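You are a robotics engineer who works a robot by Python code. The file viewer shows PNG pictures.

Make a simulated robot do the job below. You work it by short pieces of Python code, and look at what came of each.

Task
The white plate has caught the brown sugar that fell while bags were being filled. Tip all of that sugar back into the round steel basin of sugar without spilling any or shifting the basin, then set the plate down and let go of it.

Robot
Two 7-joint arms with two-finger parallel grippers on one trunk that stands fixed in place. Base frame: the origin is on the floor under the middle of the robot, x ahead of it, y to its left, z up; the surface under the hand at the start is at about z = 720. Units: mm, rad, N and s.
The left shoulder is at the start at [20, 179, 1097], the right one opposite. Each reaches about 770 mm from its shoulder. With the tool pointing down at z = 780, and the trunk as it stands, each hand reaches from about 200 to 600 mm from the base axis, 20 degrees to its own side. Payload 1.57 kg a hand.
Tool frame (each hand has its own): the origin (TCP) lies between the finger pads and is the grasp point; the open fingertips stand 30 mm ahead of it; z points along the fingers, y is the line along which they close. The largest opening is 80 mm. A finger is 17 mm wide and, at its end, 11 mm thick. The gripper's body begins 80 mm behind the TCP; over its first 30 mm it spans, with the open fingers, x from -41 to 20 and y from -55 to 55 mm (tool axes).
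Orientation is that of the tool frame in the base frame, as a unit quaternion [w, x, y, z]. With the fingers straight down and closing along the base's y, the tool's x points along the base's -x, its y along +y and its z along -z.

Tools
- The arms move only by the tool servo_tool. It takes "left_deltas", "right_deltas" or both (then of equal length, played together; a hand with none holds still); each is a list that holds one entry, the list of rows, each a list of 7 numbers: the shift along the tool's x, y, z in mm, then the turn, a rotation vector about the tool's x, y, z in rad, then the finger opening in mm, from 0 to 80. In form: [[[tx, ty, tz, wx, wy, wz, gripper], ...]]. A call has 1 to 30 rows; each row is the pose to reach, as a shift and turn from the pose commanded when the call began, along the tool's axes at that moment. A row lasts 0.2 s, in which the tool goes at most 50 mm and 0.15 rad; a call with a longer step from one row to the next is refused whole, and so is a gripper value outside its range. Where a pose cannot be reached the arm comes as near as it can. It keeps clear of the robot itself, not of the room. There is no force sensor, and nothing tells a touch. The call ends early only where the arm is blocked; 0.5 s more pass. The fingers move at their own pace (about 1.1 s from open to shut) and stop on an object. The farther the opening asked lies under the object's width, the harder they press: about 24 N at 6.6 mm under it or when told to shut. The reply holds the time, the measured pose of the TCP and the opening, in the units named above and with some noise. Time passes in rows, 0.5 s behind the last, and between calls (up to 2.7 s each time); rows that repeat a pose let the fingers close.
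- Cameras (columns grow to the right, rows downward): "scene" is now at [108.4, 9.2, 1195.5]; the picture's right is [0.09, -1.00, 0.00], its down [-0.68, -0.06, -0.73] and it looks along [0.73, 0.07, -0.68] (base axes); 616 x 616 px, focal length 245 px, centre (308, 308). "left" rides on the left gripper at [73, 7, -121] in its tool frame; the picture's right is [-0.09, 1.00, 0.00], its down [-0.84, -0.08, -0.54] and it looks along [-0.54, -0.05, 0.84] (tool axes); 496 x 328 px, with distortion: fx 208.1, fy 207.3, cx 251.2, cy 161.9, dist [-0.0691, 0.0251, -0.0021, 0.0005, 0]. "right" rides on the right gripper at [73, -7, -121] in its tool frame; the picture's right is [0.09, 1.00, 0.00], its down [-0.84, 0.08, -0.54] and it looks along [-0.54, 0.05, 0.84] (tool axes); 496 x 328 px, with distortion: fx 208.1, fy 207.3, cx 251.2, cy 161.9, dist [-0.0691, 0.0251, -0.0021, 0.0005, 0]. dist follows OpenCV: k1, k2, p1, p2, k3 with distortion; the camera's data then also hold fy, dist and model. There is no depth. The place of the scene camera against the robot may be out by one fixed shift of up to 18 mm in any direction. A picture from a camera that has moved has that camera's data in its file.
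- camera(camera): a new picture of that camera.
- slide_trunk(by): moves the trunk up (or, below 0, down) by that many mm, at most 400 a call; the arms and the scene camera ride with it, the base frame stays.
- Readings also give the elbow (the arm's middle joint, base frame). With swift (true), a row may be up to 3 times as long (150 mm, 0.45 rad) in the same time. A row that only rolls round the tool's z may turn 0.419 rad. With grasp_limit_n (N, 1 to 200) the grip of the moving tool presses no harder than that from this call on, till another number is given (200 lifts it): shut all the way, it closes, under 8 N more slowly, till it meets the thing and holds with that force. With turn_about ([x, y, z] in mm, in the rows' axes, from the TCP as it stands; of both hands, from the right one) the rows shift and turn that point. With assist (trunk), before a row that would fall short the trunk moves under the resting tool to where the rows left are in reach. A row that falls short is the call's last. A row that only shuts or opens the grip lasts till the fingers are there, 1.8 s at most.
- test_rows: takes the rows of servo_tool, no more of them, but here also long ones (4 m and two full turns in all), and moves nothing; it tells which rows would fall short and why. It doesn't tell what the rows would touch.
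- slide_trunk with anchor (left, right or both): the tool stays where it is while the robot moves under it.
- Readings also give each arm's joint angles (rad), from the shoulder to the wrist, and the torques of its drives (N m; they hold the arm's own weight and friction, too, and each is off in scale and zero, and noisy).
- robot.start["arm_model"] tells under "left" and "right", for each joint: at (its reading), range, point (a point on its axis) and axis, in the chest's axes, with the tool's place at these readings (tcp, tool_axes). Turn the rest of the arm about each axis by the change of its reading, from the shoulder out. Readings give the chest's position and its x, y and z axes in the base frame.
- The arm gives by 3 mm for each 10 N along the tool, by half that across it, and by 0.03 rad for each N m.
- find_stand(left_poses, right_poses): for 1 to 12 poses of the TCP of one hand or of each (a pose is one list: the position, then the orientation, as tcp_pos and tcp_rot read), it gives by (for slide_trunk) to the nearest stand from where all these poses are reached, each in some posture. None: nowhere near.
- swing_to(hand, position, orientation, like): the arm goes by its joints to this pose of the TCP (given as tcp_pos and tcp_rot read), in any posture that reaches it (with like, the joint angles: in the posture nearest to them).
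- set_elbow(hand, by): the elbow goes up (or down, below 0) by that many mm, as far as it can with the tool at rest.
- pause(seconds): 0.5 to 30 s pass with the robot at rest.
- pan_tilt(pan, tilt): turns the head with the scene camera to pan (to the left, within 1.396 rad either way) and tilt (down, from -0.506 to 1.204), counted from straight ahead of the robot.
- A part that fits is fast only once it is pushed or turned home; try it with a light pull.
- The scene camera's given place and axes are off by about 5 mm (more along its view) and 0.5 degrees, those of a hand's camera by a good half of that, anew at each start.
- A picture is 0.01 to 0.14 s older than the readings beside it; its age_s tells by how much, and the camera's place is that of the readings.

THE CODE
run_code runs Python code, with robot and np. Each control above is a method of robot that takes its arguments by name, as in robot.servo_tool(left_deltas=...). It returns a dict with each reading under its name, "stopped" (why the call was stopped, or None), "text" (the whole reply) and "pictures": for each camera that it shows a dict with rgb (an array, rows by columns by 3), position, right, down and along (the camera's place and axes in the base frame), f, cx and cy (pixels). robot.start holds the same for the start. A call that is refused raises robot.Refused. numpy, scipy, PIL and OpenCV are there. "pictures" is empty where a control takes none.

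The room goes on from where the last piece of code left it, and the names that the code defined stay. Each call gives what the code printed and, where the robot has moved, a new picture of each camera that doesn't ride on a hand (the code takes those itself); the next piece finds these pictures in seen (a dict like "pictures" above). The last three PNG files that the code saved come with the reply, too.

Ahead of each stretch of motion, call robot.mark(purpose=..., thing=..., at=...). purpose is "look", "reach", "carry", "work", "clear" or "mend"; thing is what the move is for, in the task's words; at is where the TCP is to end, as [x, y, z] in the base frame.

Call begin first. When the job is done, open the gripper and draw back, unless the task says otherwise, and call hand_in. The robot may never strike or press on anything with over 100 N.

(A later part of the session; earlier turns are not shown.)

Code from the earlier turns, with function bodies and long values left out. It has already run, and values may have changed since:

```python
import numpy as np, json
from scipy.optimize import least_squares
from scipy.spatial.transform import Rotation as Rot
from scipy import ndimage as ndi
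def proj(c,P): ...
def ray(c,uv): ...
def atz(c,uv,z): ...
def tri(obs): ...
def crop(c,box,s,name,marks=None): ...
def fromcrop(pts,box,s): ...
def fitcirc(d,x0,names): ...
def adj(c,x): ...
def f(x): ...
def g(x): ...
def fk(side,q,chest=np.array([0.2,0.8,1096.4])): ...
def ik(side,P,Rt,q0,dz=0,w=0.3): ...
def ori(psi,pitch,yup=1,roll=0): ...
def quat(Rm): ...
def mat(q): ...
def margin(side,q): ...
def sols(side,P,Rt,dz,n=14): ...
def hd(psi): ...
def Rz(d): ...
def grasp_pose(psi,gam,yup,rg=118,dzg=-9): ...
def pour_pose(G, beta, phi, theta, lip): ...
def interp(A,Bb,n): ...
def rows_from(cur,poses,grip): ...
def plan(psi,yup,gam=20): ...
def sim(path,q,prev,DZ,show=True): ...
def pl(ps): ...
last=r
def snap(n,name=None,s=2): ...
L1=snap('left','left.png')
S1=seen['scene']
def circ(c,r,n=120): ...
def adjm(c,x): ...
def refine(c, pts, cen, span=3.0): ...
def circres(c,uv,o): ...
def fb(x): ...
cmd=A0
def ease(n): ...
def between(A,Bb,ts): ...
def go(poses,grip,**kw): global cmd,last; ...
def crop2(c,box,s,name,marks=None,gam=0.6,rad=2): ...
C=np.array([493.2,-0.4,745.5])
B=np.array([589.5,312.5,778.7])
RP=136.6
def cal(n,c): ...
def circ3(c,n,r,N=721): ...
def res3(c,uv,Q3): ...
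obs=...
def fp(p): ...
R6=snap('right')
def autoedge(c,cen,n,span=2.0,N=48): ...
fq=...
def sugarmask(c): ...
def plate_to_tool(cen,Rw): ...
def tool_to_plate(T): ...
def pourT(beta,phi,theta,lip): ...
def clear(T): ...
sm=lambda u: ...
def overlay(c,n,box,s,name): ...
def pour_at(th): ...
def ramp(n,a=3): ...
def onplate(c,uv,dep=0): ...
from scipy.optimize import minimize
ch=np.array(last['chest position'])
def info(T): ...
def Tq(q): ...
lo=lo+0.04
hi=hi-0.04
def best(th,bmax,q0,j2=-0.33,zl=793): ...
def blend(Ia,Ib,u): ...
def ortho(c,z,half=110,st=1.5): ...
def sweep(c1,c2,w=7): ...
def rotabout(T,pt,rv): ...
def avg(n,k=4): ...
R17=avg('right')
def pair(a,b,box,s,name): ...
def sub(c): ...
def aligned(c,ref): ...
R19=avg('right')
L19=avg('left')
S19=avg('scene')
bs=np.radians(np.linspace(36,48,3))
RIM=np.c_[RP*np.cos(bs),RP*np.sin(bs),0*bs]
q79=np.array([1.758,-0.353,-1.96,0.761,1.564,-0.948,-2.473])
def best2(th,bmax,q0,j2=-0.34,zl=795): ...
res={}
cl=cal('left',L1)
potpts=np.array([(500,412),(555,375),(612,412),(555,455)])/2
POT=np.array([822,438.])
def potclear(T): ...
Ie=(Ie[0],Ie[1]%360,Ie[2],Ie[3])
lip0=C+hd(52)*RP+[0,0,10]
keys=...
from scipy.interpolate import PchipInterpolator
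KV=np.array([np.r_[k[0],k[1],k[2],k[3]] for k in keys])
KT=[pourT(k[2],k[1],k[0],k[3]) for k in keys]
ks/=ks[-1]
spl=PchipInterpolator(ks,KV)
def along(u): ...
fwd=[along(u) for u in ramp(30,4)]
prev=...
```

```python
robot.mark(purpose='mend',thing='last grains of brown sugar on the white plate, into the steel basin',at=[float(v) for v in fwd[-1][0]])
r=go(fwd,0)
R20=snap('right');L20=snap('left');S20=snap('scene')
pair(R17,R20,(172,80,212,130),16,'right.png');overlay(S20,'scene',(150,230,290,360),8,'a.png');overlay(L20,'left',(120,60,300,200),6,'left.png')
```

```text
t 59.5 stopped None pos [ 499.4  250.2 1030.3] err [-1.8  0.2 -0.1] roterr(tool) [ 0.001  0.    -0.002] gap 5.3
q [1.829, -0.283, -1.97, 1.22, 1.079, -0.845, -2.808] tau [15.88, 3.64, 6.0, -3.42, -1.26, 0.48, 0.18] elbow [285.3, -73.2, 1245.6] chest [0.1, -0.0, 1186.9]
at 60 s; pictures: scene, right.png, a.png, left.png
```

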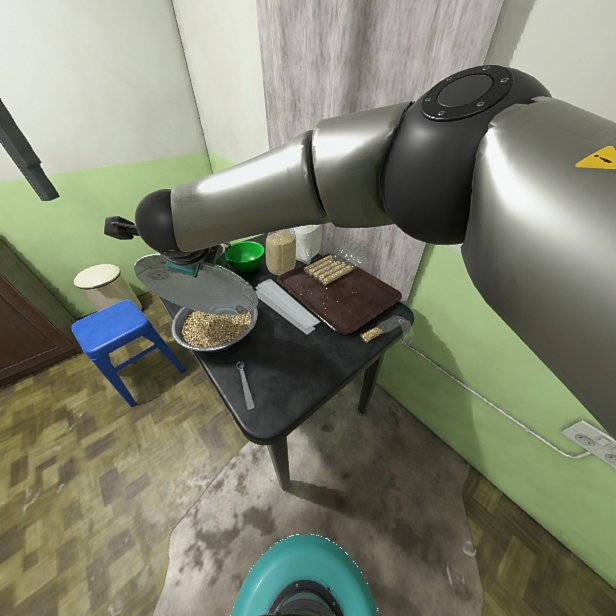

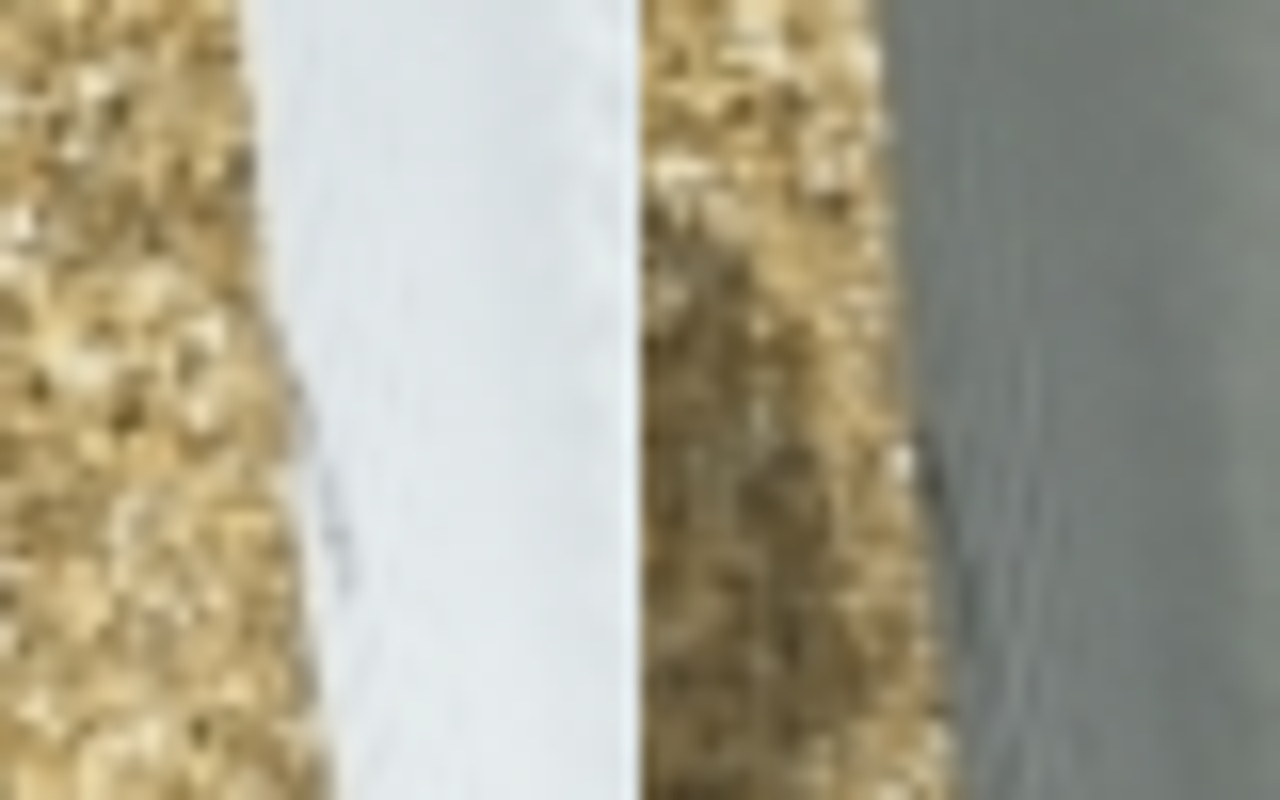

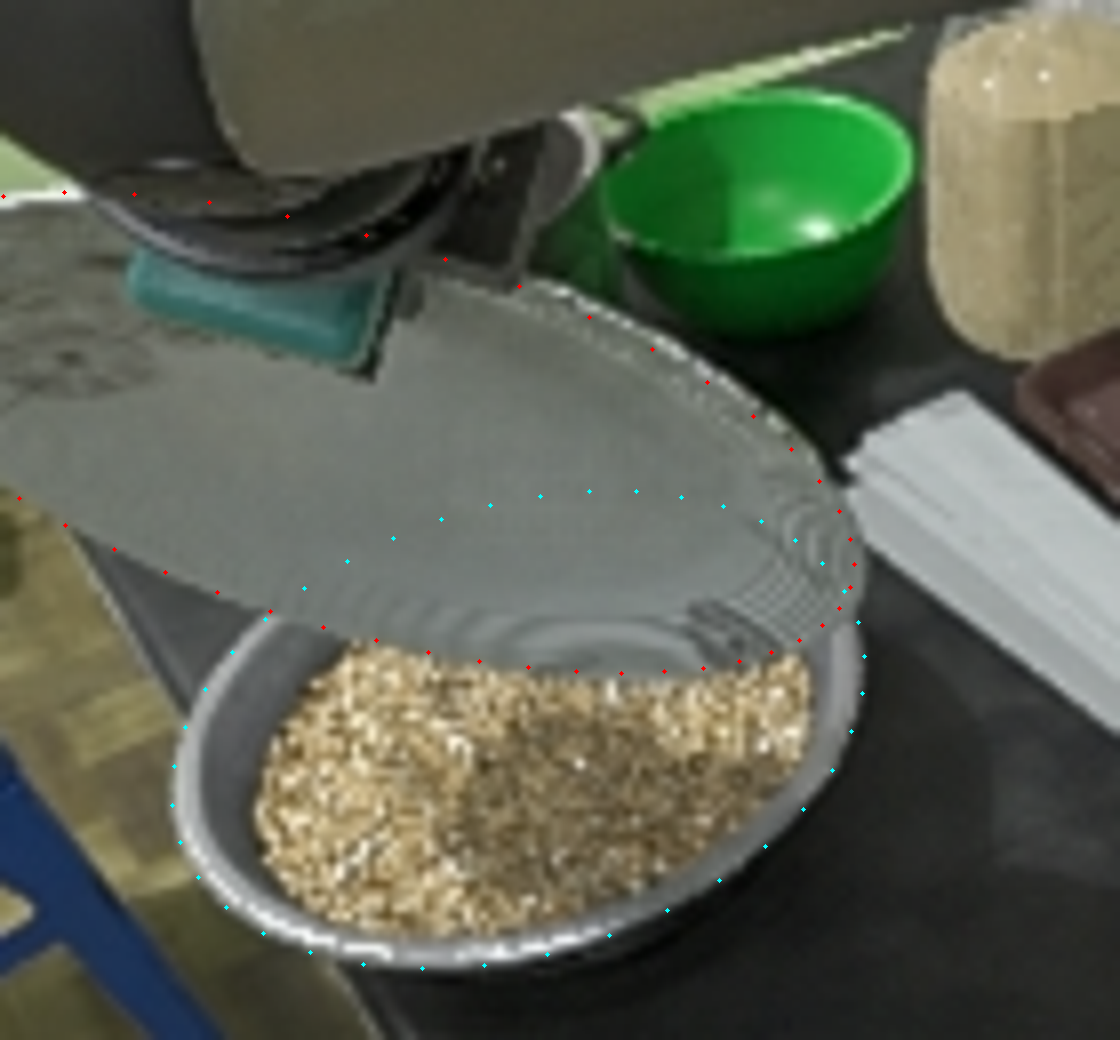

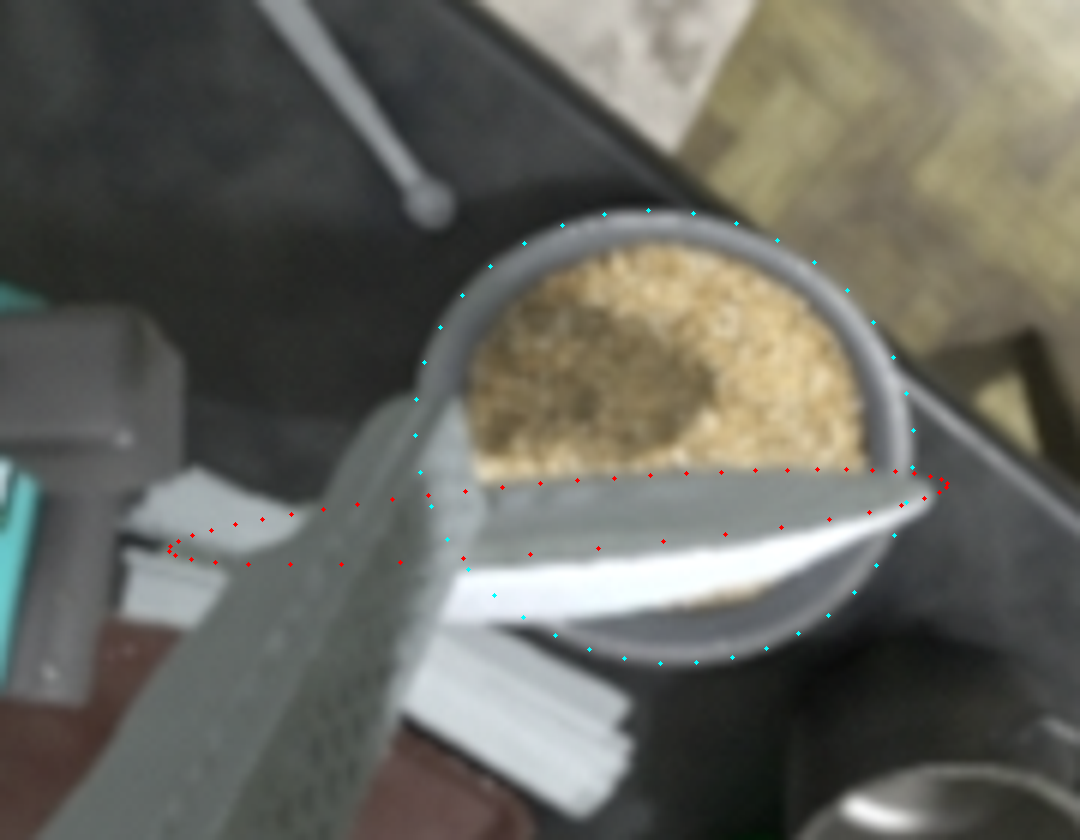

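```python
R21=avg('right');S21=avg('scene');L21=avg('left')
crop2(R21,(174,75,210,140),16,'right.png',gam=0.8);crop2(S21,(195,298,250,325),22,'a.png',gam=0.8)
# plate pose in the tool, from rim edges in all views
Hm2=(np.array(last['right_tcp_pos']),mat(last['right_tcp_rot']))
cen,Rw=tool_to_plate(Hm2)
print('pinch px',proj(cal('right',R21),cen+RIM@Rw.T),proj(cal('scene',S21),cen+RIM@Rw.T))
def blob(c,u,v):
    a=c['rgb'][v-8:v+9,u-5:u+6].astype(float).mean(2);a=ndi.gaussian_filter(a,0.6);return a
crop2(dict(rgb=np.hstack([c['rgb'][0:200,178:262] for c in (R6,R19,R21)])),(0,0,252,200),6,'left.png',gam=0.8)
```

```text
pinch px [[187.872  90.769]
 [188.786  99.437]
 [189.782 107.931]] [[208.582 311.986]
 [213.666 312.699]
 [218.601 313.204]]
at 60 s; pictures: right.png, a.png, left.png
```

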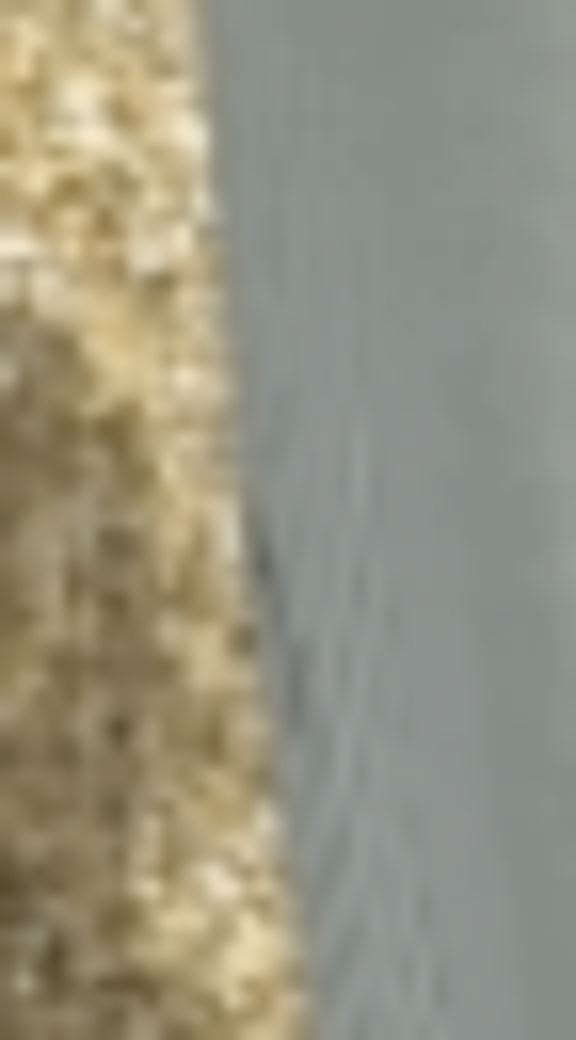

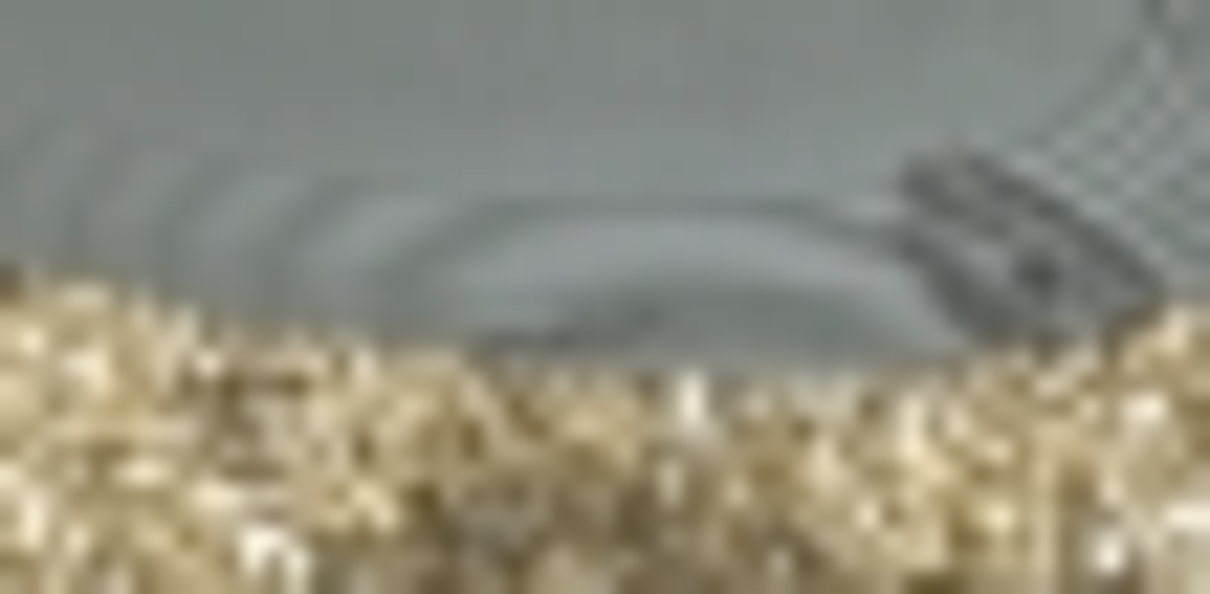

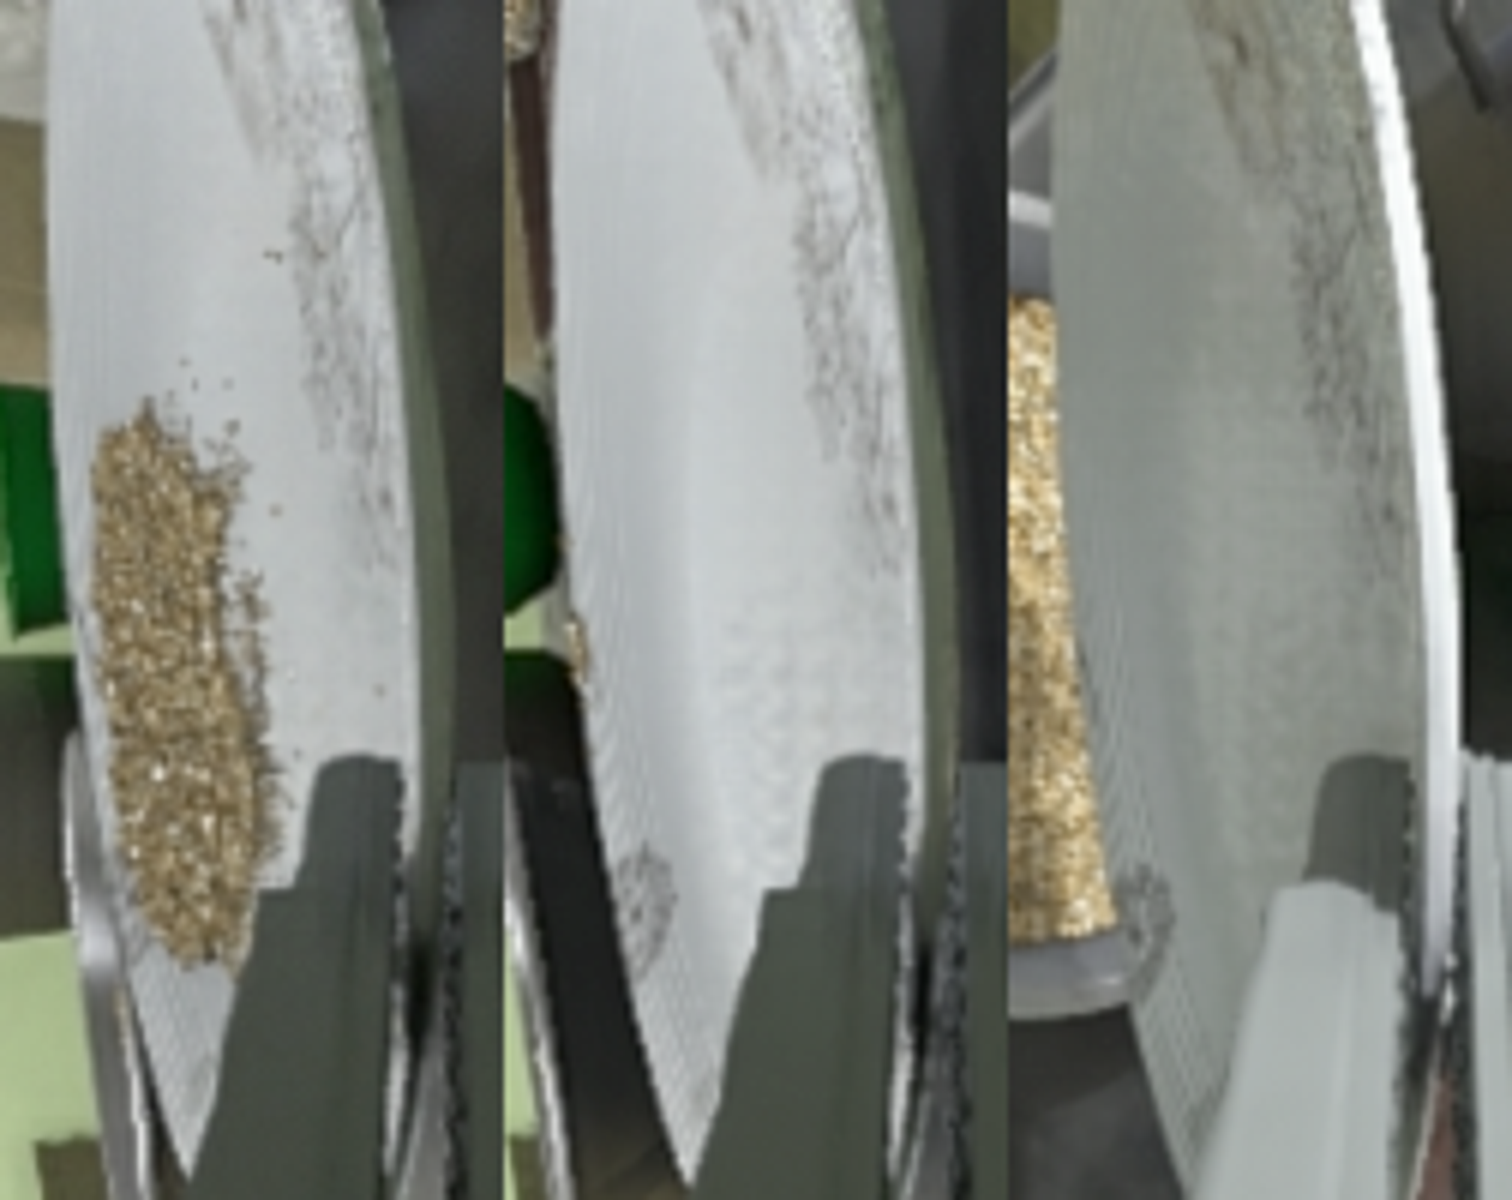

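```python
back2=[along(1-u) for u in ramp(30,4)]
back2=[(P+np.array([1.5,-2,1])*k/29,Rt) for k,(P,Rt) in enumerate(back2)]
tr=robot.test_rows(right_deltas=[rows_from(cmd,back2,0)])['text'];print(tr);assert 'every row' in tr
robot.mark(purpose='carry',thing='white plate',at=[float(v) for v in back2[-1][0]])
r=go(back2,0)
R22=snap('right');L22=snap('left');S22=snap('scene')
Hm2=(np.array(last['right_tcp_pos']),mat(last['right_tcp_rot']))
cen,Rw=tool_to_plate(Hm2);print('predicted',cen,Rw[:,2])
p=np.r_[cen+[-2,4,0],0,0,0]
for it in range(4):
    n_=Rot.from_rotvec(p[3:]).as_matrix()[:,2]
    ob2=[(cal('scene',S22),autoedge(cal('scene',S22),p[:3],n_)),(cal('left',L22),autoedge(cal('left',L22),p[:3],n_)),(cal('right',R22),refine(R22,obs[2][1],None,2))]
    oq=least_squares(fq,p[:5],x_scale=[1,1,1,.01,.01],loss='cauchy',f_scale=0.4);p[:5]=oq.x
print('fit',p[:3],np.degrees(p[3:]),np.median(np.abs(oq.fun)))
crop2(R22,(170,0,300,240),5,'right.png',gam=0.8);crop(S22,(160,280,420,440),5,'a.png')
```

```text
every row is in reach
t 66.7 stopped None pos [384.2 -56.7 749.2] err [-0.1 -1.1 -1.3] roterr(tool) [-0.014 -0.002  0.001] gap 5.3
q [0.401, 0.726, -1.457, 1.733, -0.962, -0.698, 0.272] tau [9.7, 2.05, 4.42, 6.04, -1.55, -0.64, 0.07] elbow [114.8, -351.6, 970.5] chest [-0.0, -0.2, 1186.8]
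predicted [494.56   -3.233 753.546] [0.013 0.004 1.   ]
fit [491.431   3.517 754.452] [0.604 1.369 0.   ] 0.17018941364865636
at 67 s; pictures: scene, right.png, a.png
```

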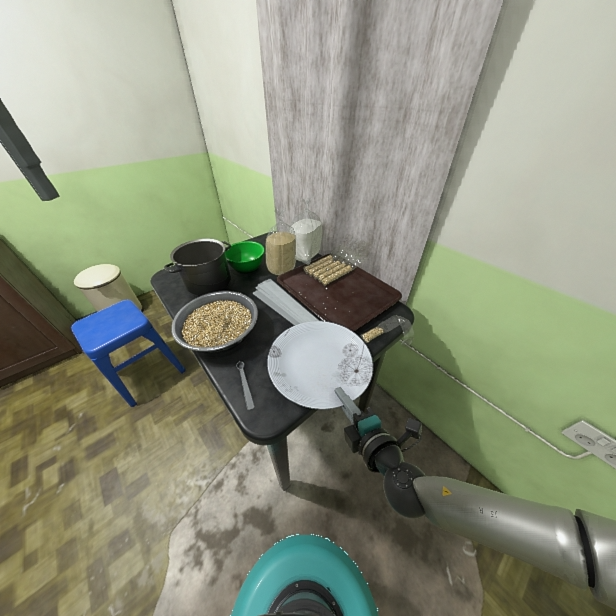

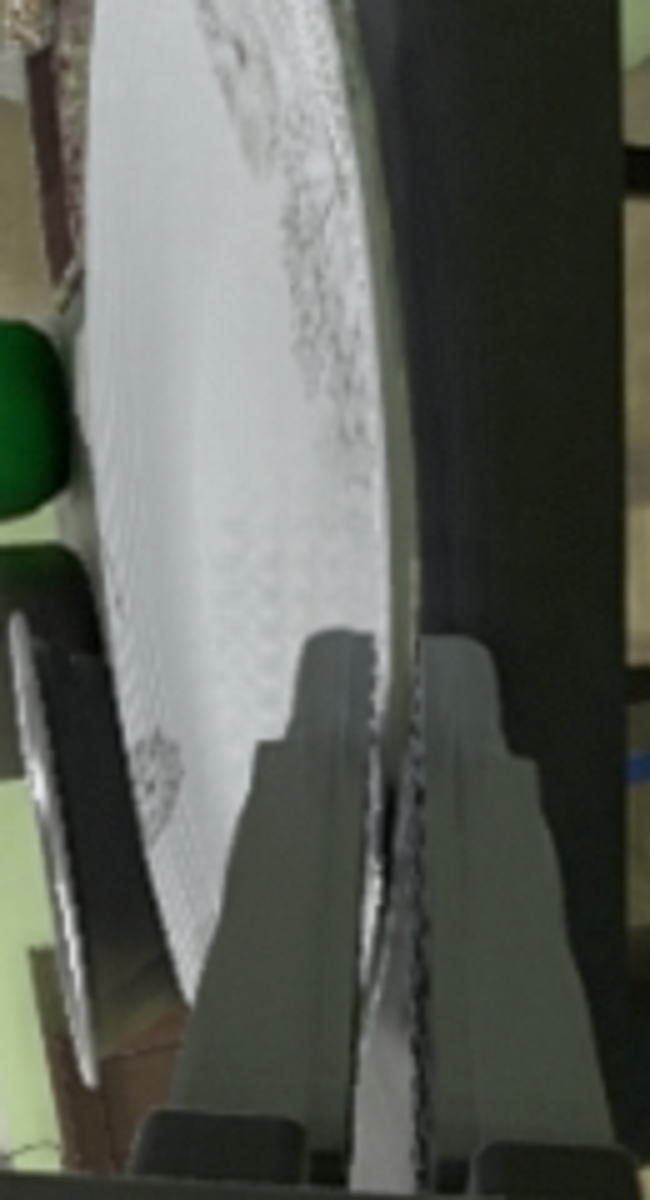

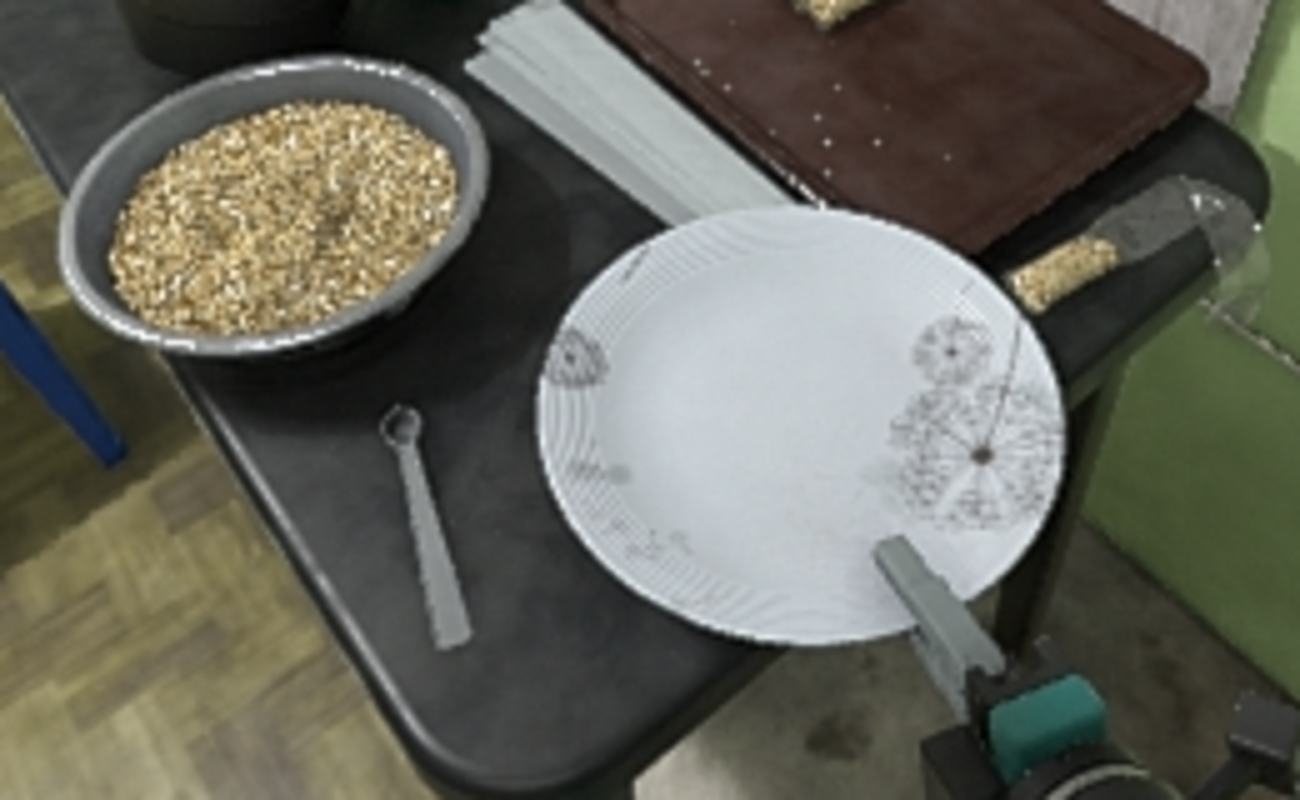

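```python
Tp=rotabout(cmd,np.array([491.4,3.5,757.4]),-np.radians([0.85,0.55,0]))
Tp=(Tp[0]+[2,-2.5,-11.3],Tp[1]);print(Tp[0])
robot.mark(purpose='carry',thing='white plate',at=[float(v) for v in Tp[0]])
r=go(between(cmd,Tp,ease(5)),0)
R23=snap('right');L23=snap('left');S23=snap('scene')
p=np.r_[493.4,1,745.5,0,0,0]
for it in range(4):
    n_=Rot.from_rotvec(p[3:]).as_matrix()[:,2]
    ob2=[(cal('scene',S23),autoedge(cal('scene',S23),p[:3],n_)),(cal('left',L23),autoedge(cal('left',L23),p[:3],n_)),(cal('right',R23),refine(R23,obs[2][1],None,2))]
    oq=least_squares(fq,p[:5],x_scale=[1,1,1,.01,.01],loss='cauchy',f_scale=0.4);p[:5]=oq.x
print('fit',p[:3],np.degrees(p[3:]),np.median(np.abs(oq.fun)))
down=p[2]<747 and abs(last['right_joint torques'][4])<1.1
print('resting',down)
if down:
    robot.mark(purpose='clear',thing='white plate',at=[float(v) for v in Tp[0]])
    r=go([Tp]*3,[10,18,28])
R24=snap('right','right.png',2)
```

```text
[386.377 -58.247 739.033]
t 68.1 stopped None pos [385.6 -58.1 741.2] err [-0.8  0.1  2.2] roterr(tool) [ 0.006 -0.006 -0.   ] gap 5.3
q [0.384, 0.703, -1.449, 1.672, -1.045, -0.688, 0.328] tau [8.07, 3.39, 4.28, 4.89, -1.23, -0.51, 0.14] elbow [112.6, -345.1, 967.0] chest [-0.2, -0.1, 1186.8]
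fit [493.4   1.  745.5] [0. 0. 0.] 0.26666581126429545
resting False
at 68 s; pictures: scene, right.png
```

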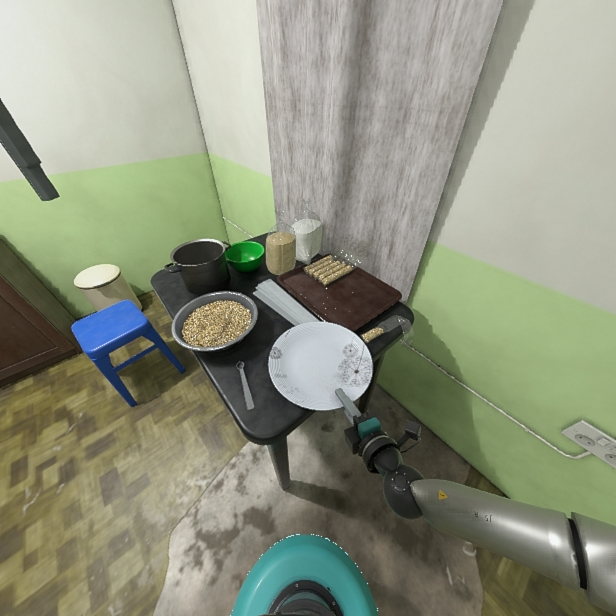

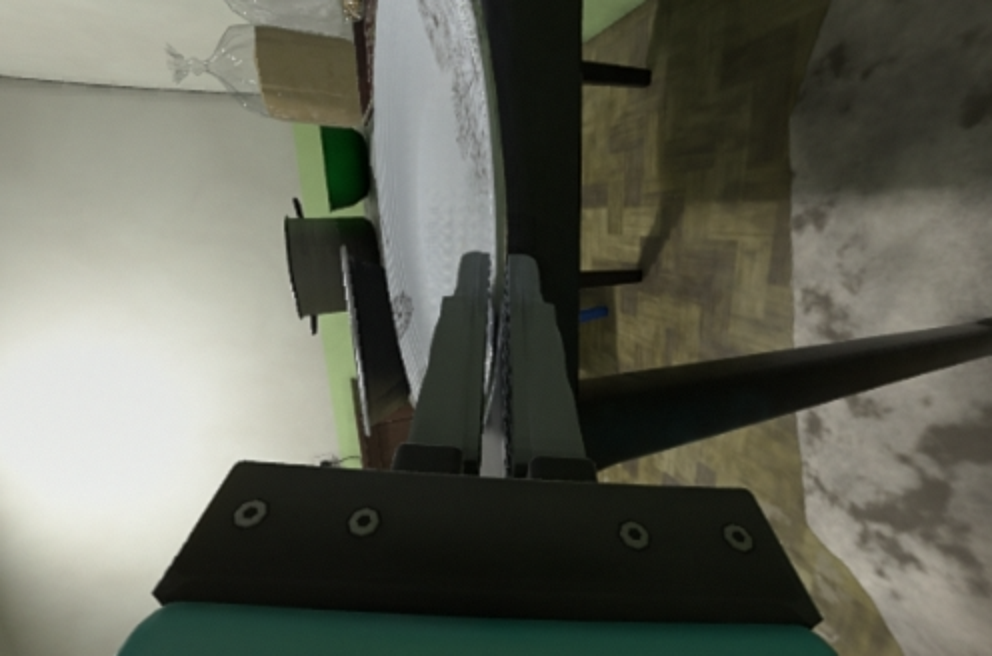

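```python
Hm3=(np.array(last['right_tcp_pos']),mat(last['right_tcp_rot']))
def fitplate(S_,L_,R_,p0):
    p=np.r_[p0,0.003,0.003,0]
    for it in range(5):
        n_=Rot.from_rotvec(p[3:]).as_matrix()[:,2]
        o3=[(cal('scene',S_),autoedge(cal('scene',S_),p[:3],n_)),(cal('left',L_),autoedge(cal('left',L_),p[:3],n_))]
        if R_ is not None: o3.append((cal('right',R_),refine(R_,obs[2][1],None,2)))
        def fq_(v):
            n=Rot.from_rotvec([v[3]/100,v[4]/100,0]).as_matrix()[:,2]
            return np.concatenate([res3(c,uv,circ3(v[:3],n,RP)) for c,uv in o3])
        v0=np.r_[p[:3],p[3:5]*100]
        jac=lambda v:np.stack([(fq_(v+0.1*e)-fq_(v-0.1*e))/0.2 for e in np.eye(5)],1)
        oq=least_squares(fq_,v0,jac=jac,loss='cauchy',f_scale=0.4);p[:3]=oq.x[:3];p[3:5]=oq.x[3:]/100
    return p[:3].round(1),np.degrees(p[3:5]).round(2),np.median(np.abs(oq.fun)).round(2)
print('before',fitplate(S22,L22,R22,[492,3,754]))
print('now',fitplate(snap('scene'),snap('left'),snap('right'),[493,1,747]))
print('start',fitplate(S1,L1,None,[493,1,747]))
Rr=Hm3[1]@Hm2[1].T;print('by hand',Hm3[0]+Rr@(np.array([491.4,3.5,754.45])-Hm2[0]),np.degrees(Rot.from_matrix(Rr).as_rotvec())+[0.604,1.369,0])
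```

```text
before (array([491.4,   3.5, 754.4]), array([0.6 , 1.38]), np.float64(0.2))
now (array([493.2,   2.1, 746.9]), array([ 0.23, -0.4 ]), np.float64(0.13))
start (array([492.8,   0.2, 745.6]), array([-0.18,  0.06]), np.float64(0.13))
by hand [492.398   2.54  748.965] [ 0.22  -0.194  0.212]
at 68 s; pictures: none, as the robot has not moved
```

```python
Tq2=(cmd[0]+[0,0,-1.8],cmd[1])
robot.mark(purpose='carry',thing='white plate',at=[float(v) for v in Tq2[0]])
r=go([Tq2,Tq2],0)
Tout=(Tq2[0]-Tq2[1][:,2]*115+[0,0,2],Tq2[1])
poses=[Tq2]*4+between(Tq2,Tout,ease(8))
grips=[9,16,24,30,32.9+0.2,37,42,50,60,70,80,80]
tr=robot.test_rows(right_deltas=[rows_from(cmd,poses,grips)])['text'];print(tr);assert 'every row' in tr
robot.mark(purpose='clear',thing='white plate',at=[float(v) for v in Tout[0]])
r=go(poses,grips)
R25=snap('right','right.png',2);L25=snap('left');S25=snap('scene')
print('plate',fitplate(S25,L25,None,[493,2,746]))
overlay_=lambda c,n,box,s,name:crop2(c,box,s,name,[(proj(cal(n,c),circ(B,121,40)),(0,255,255)),(proj(cal(n,c),circ(C,RP,40)),(255,0,0))],gam=0.7)
overlay_(S25,'scene',(140,220,430,460),5,'a.png');overlay_(L25,'left',(50,20,320,240),5,'left.png')
```

```text
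t 68.8 stopped None pos [385.5 -58.5 740.7] err [-0.9 -0.3  3.5] roterr(tool) [ 0.011 -0.006 -0.001] gap 5.3
q [0.382, 0.703, -1.447, 1.665, -1.068, -0.682, 0.349] tau [5.95, 4.14, 3.18, 3.03, -0.38, -0.66, 0.19] elbow [113.3, -346.6, 962.9] chest [0.1, -0.0, 1186.9]
every row is in reach
t 72.4 stopped None pos [ 290.  -103.5  782.1] err [0.4 0.3 0.6] roterr(tool) [ 0.004  0.003 -0.005] gap 79.7
q [0.218, 0.986, -1.503, 2.046, -1.164, -0.859, 0.312] tau [3.31, 4.85, 1.15, 3.96, -0.75, -0.32, 0.08] elbow [63.0, -406.9, 1007.6] chest [0.3, -0.2, 1186.4]
plate (array([493.6,   2. , 746. ]), array([-0.16,  0.07]), np.float64(0.13))
at 72 s; pictures: scene, right.png, a.png, left.png
```

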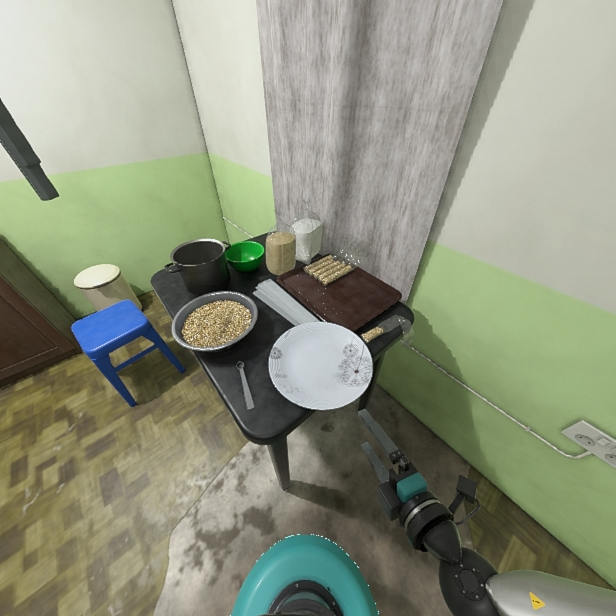

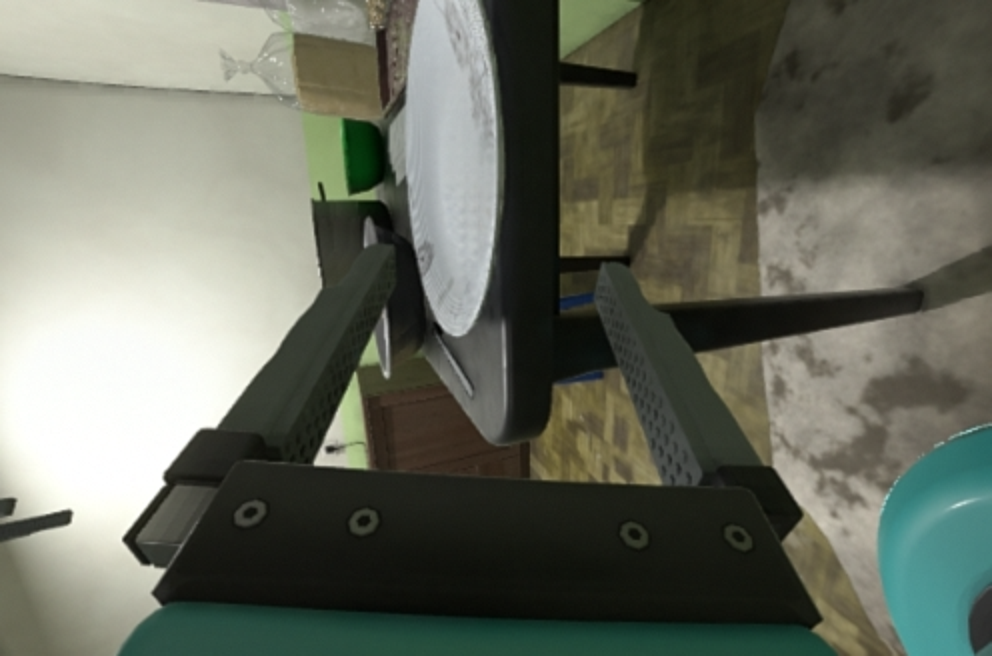

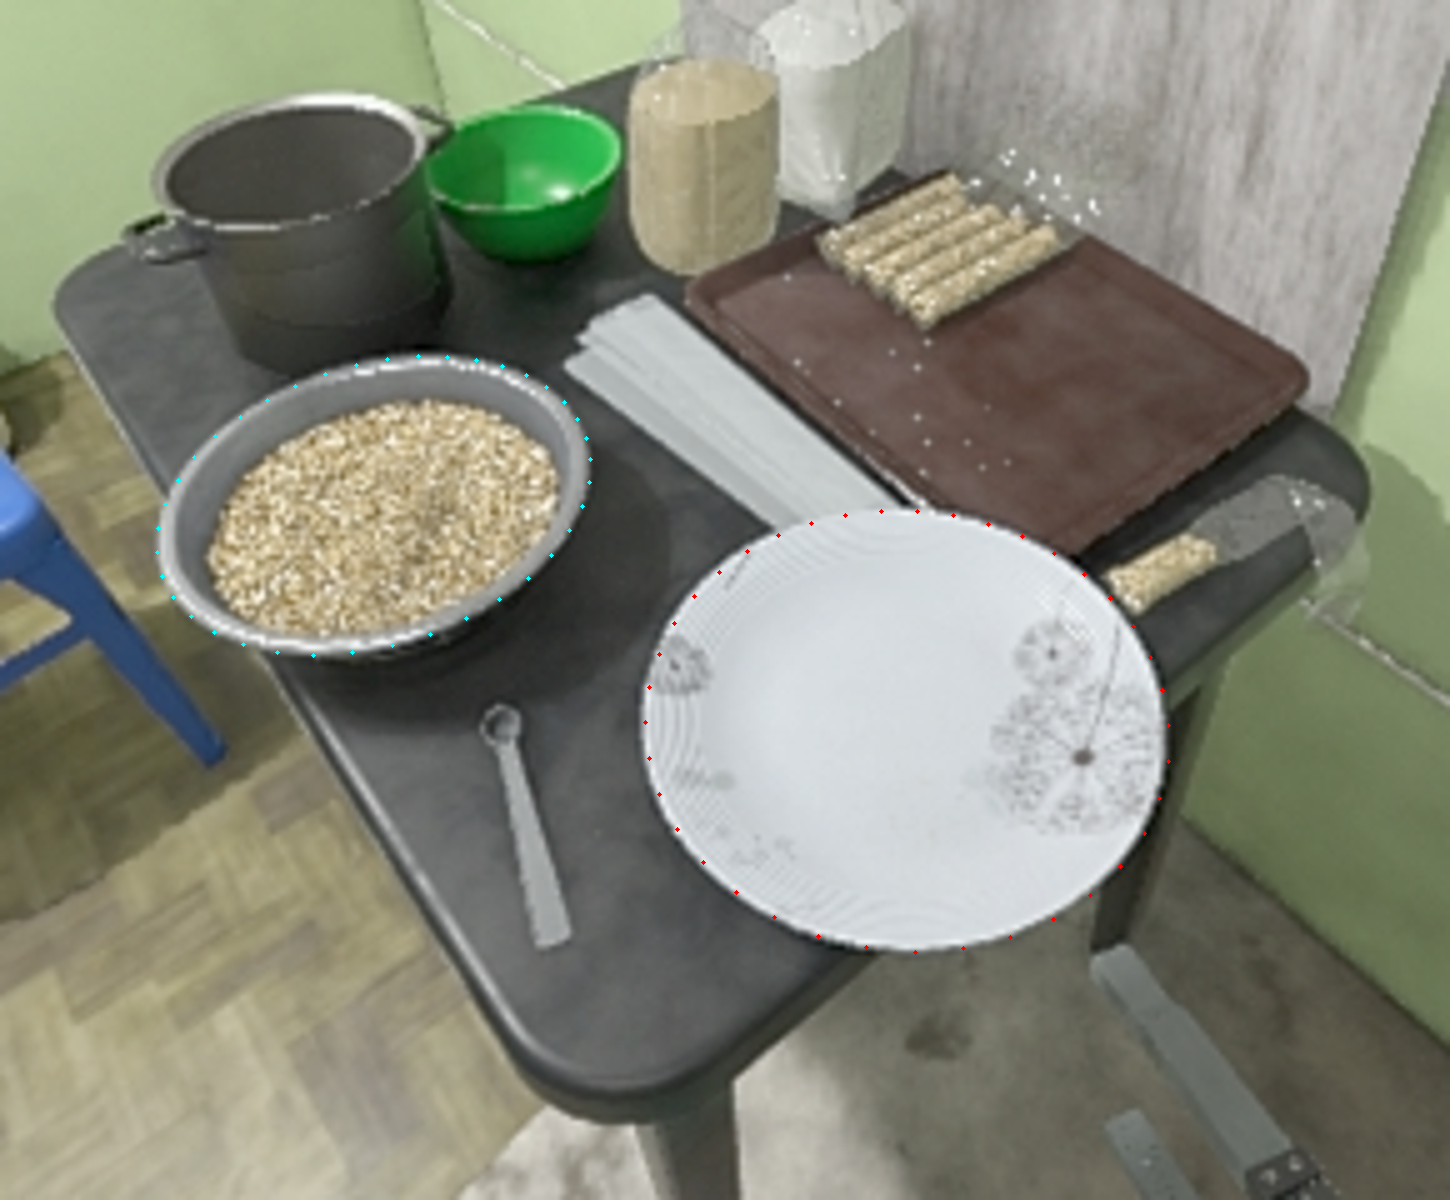

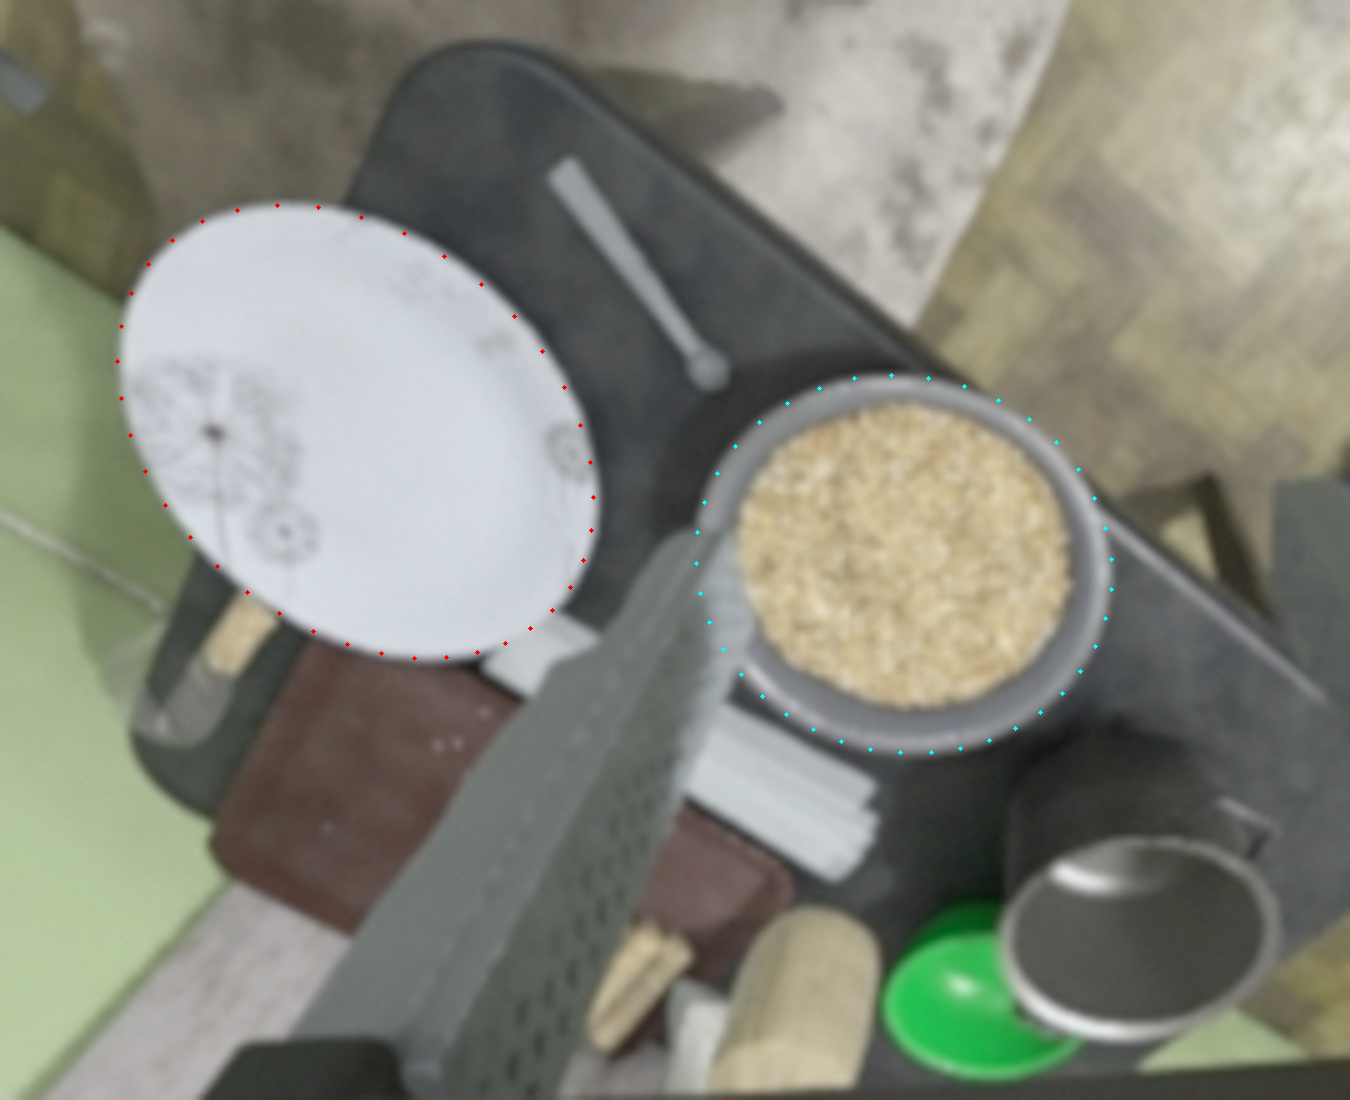

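Request:
hand_in()

```text
Handed in.
```

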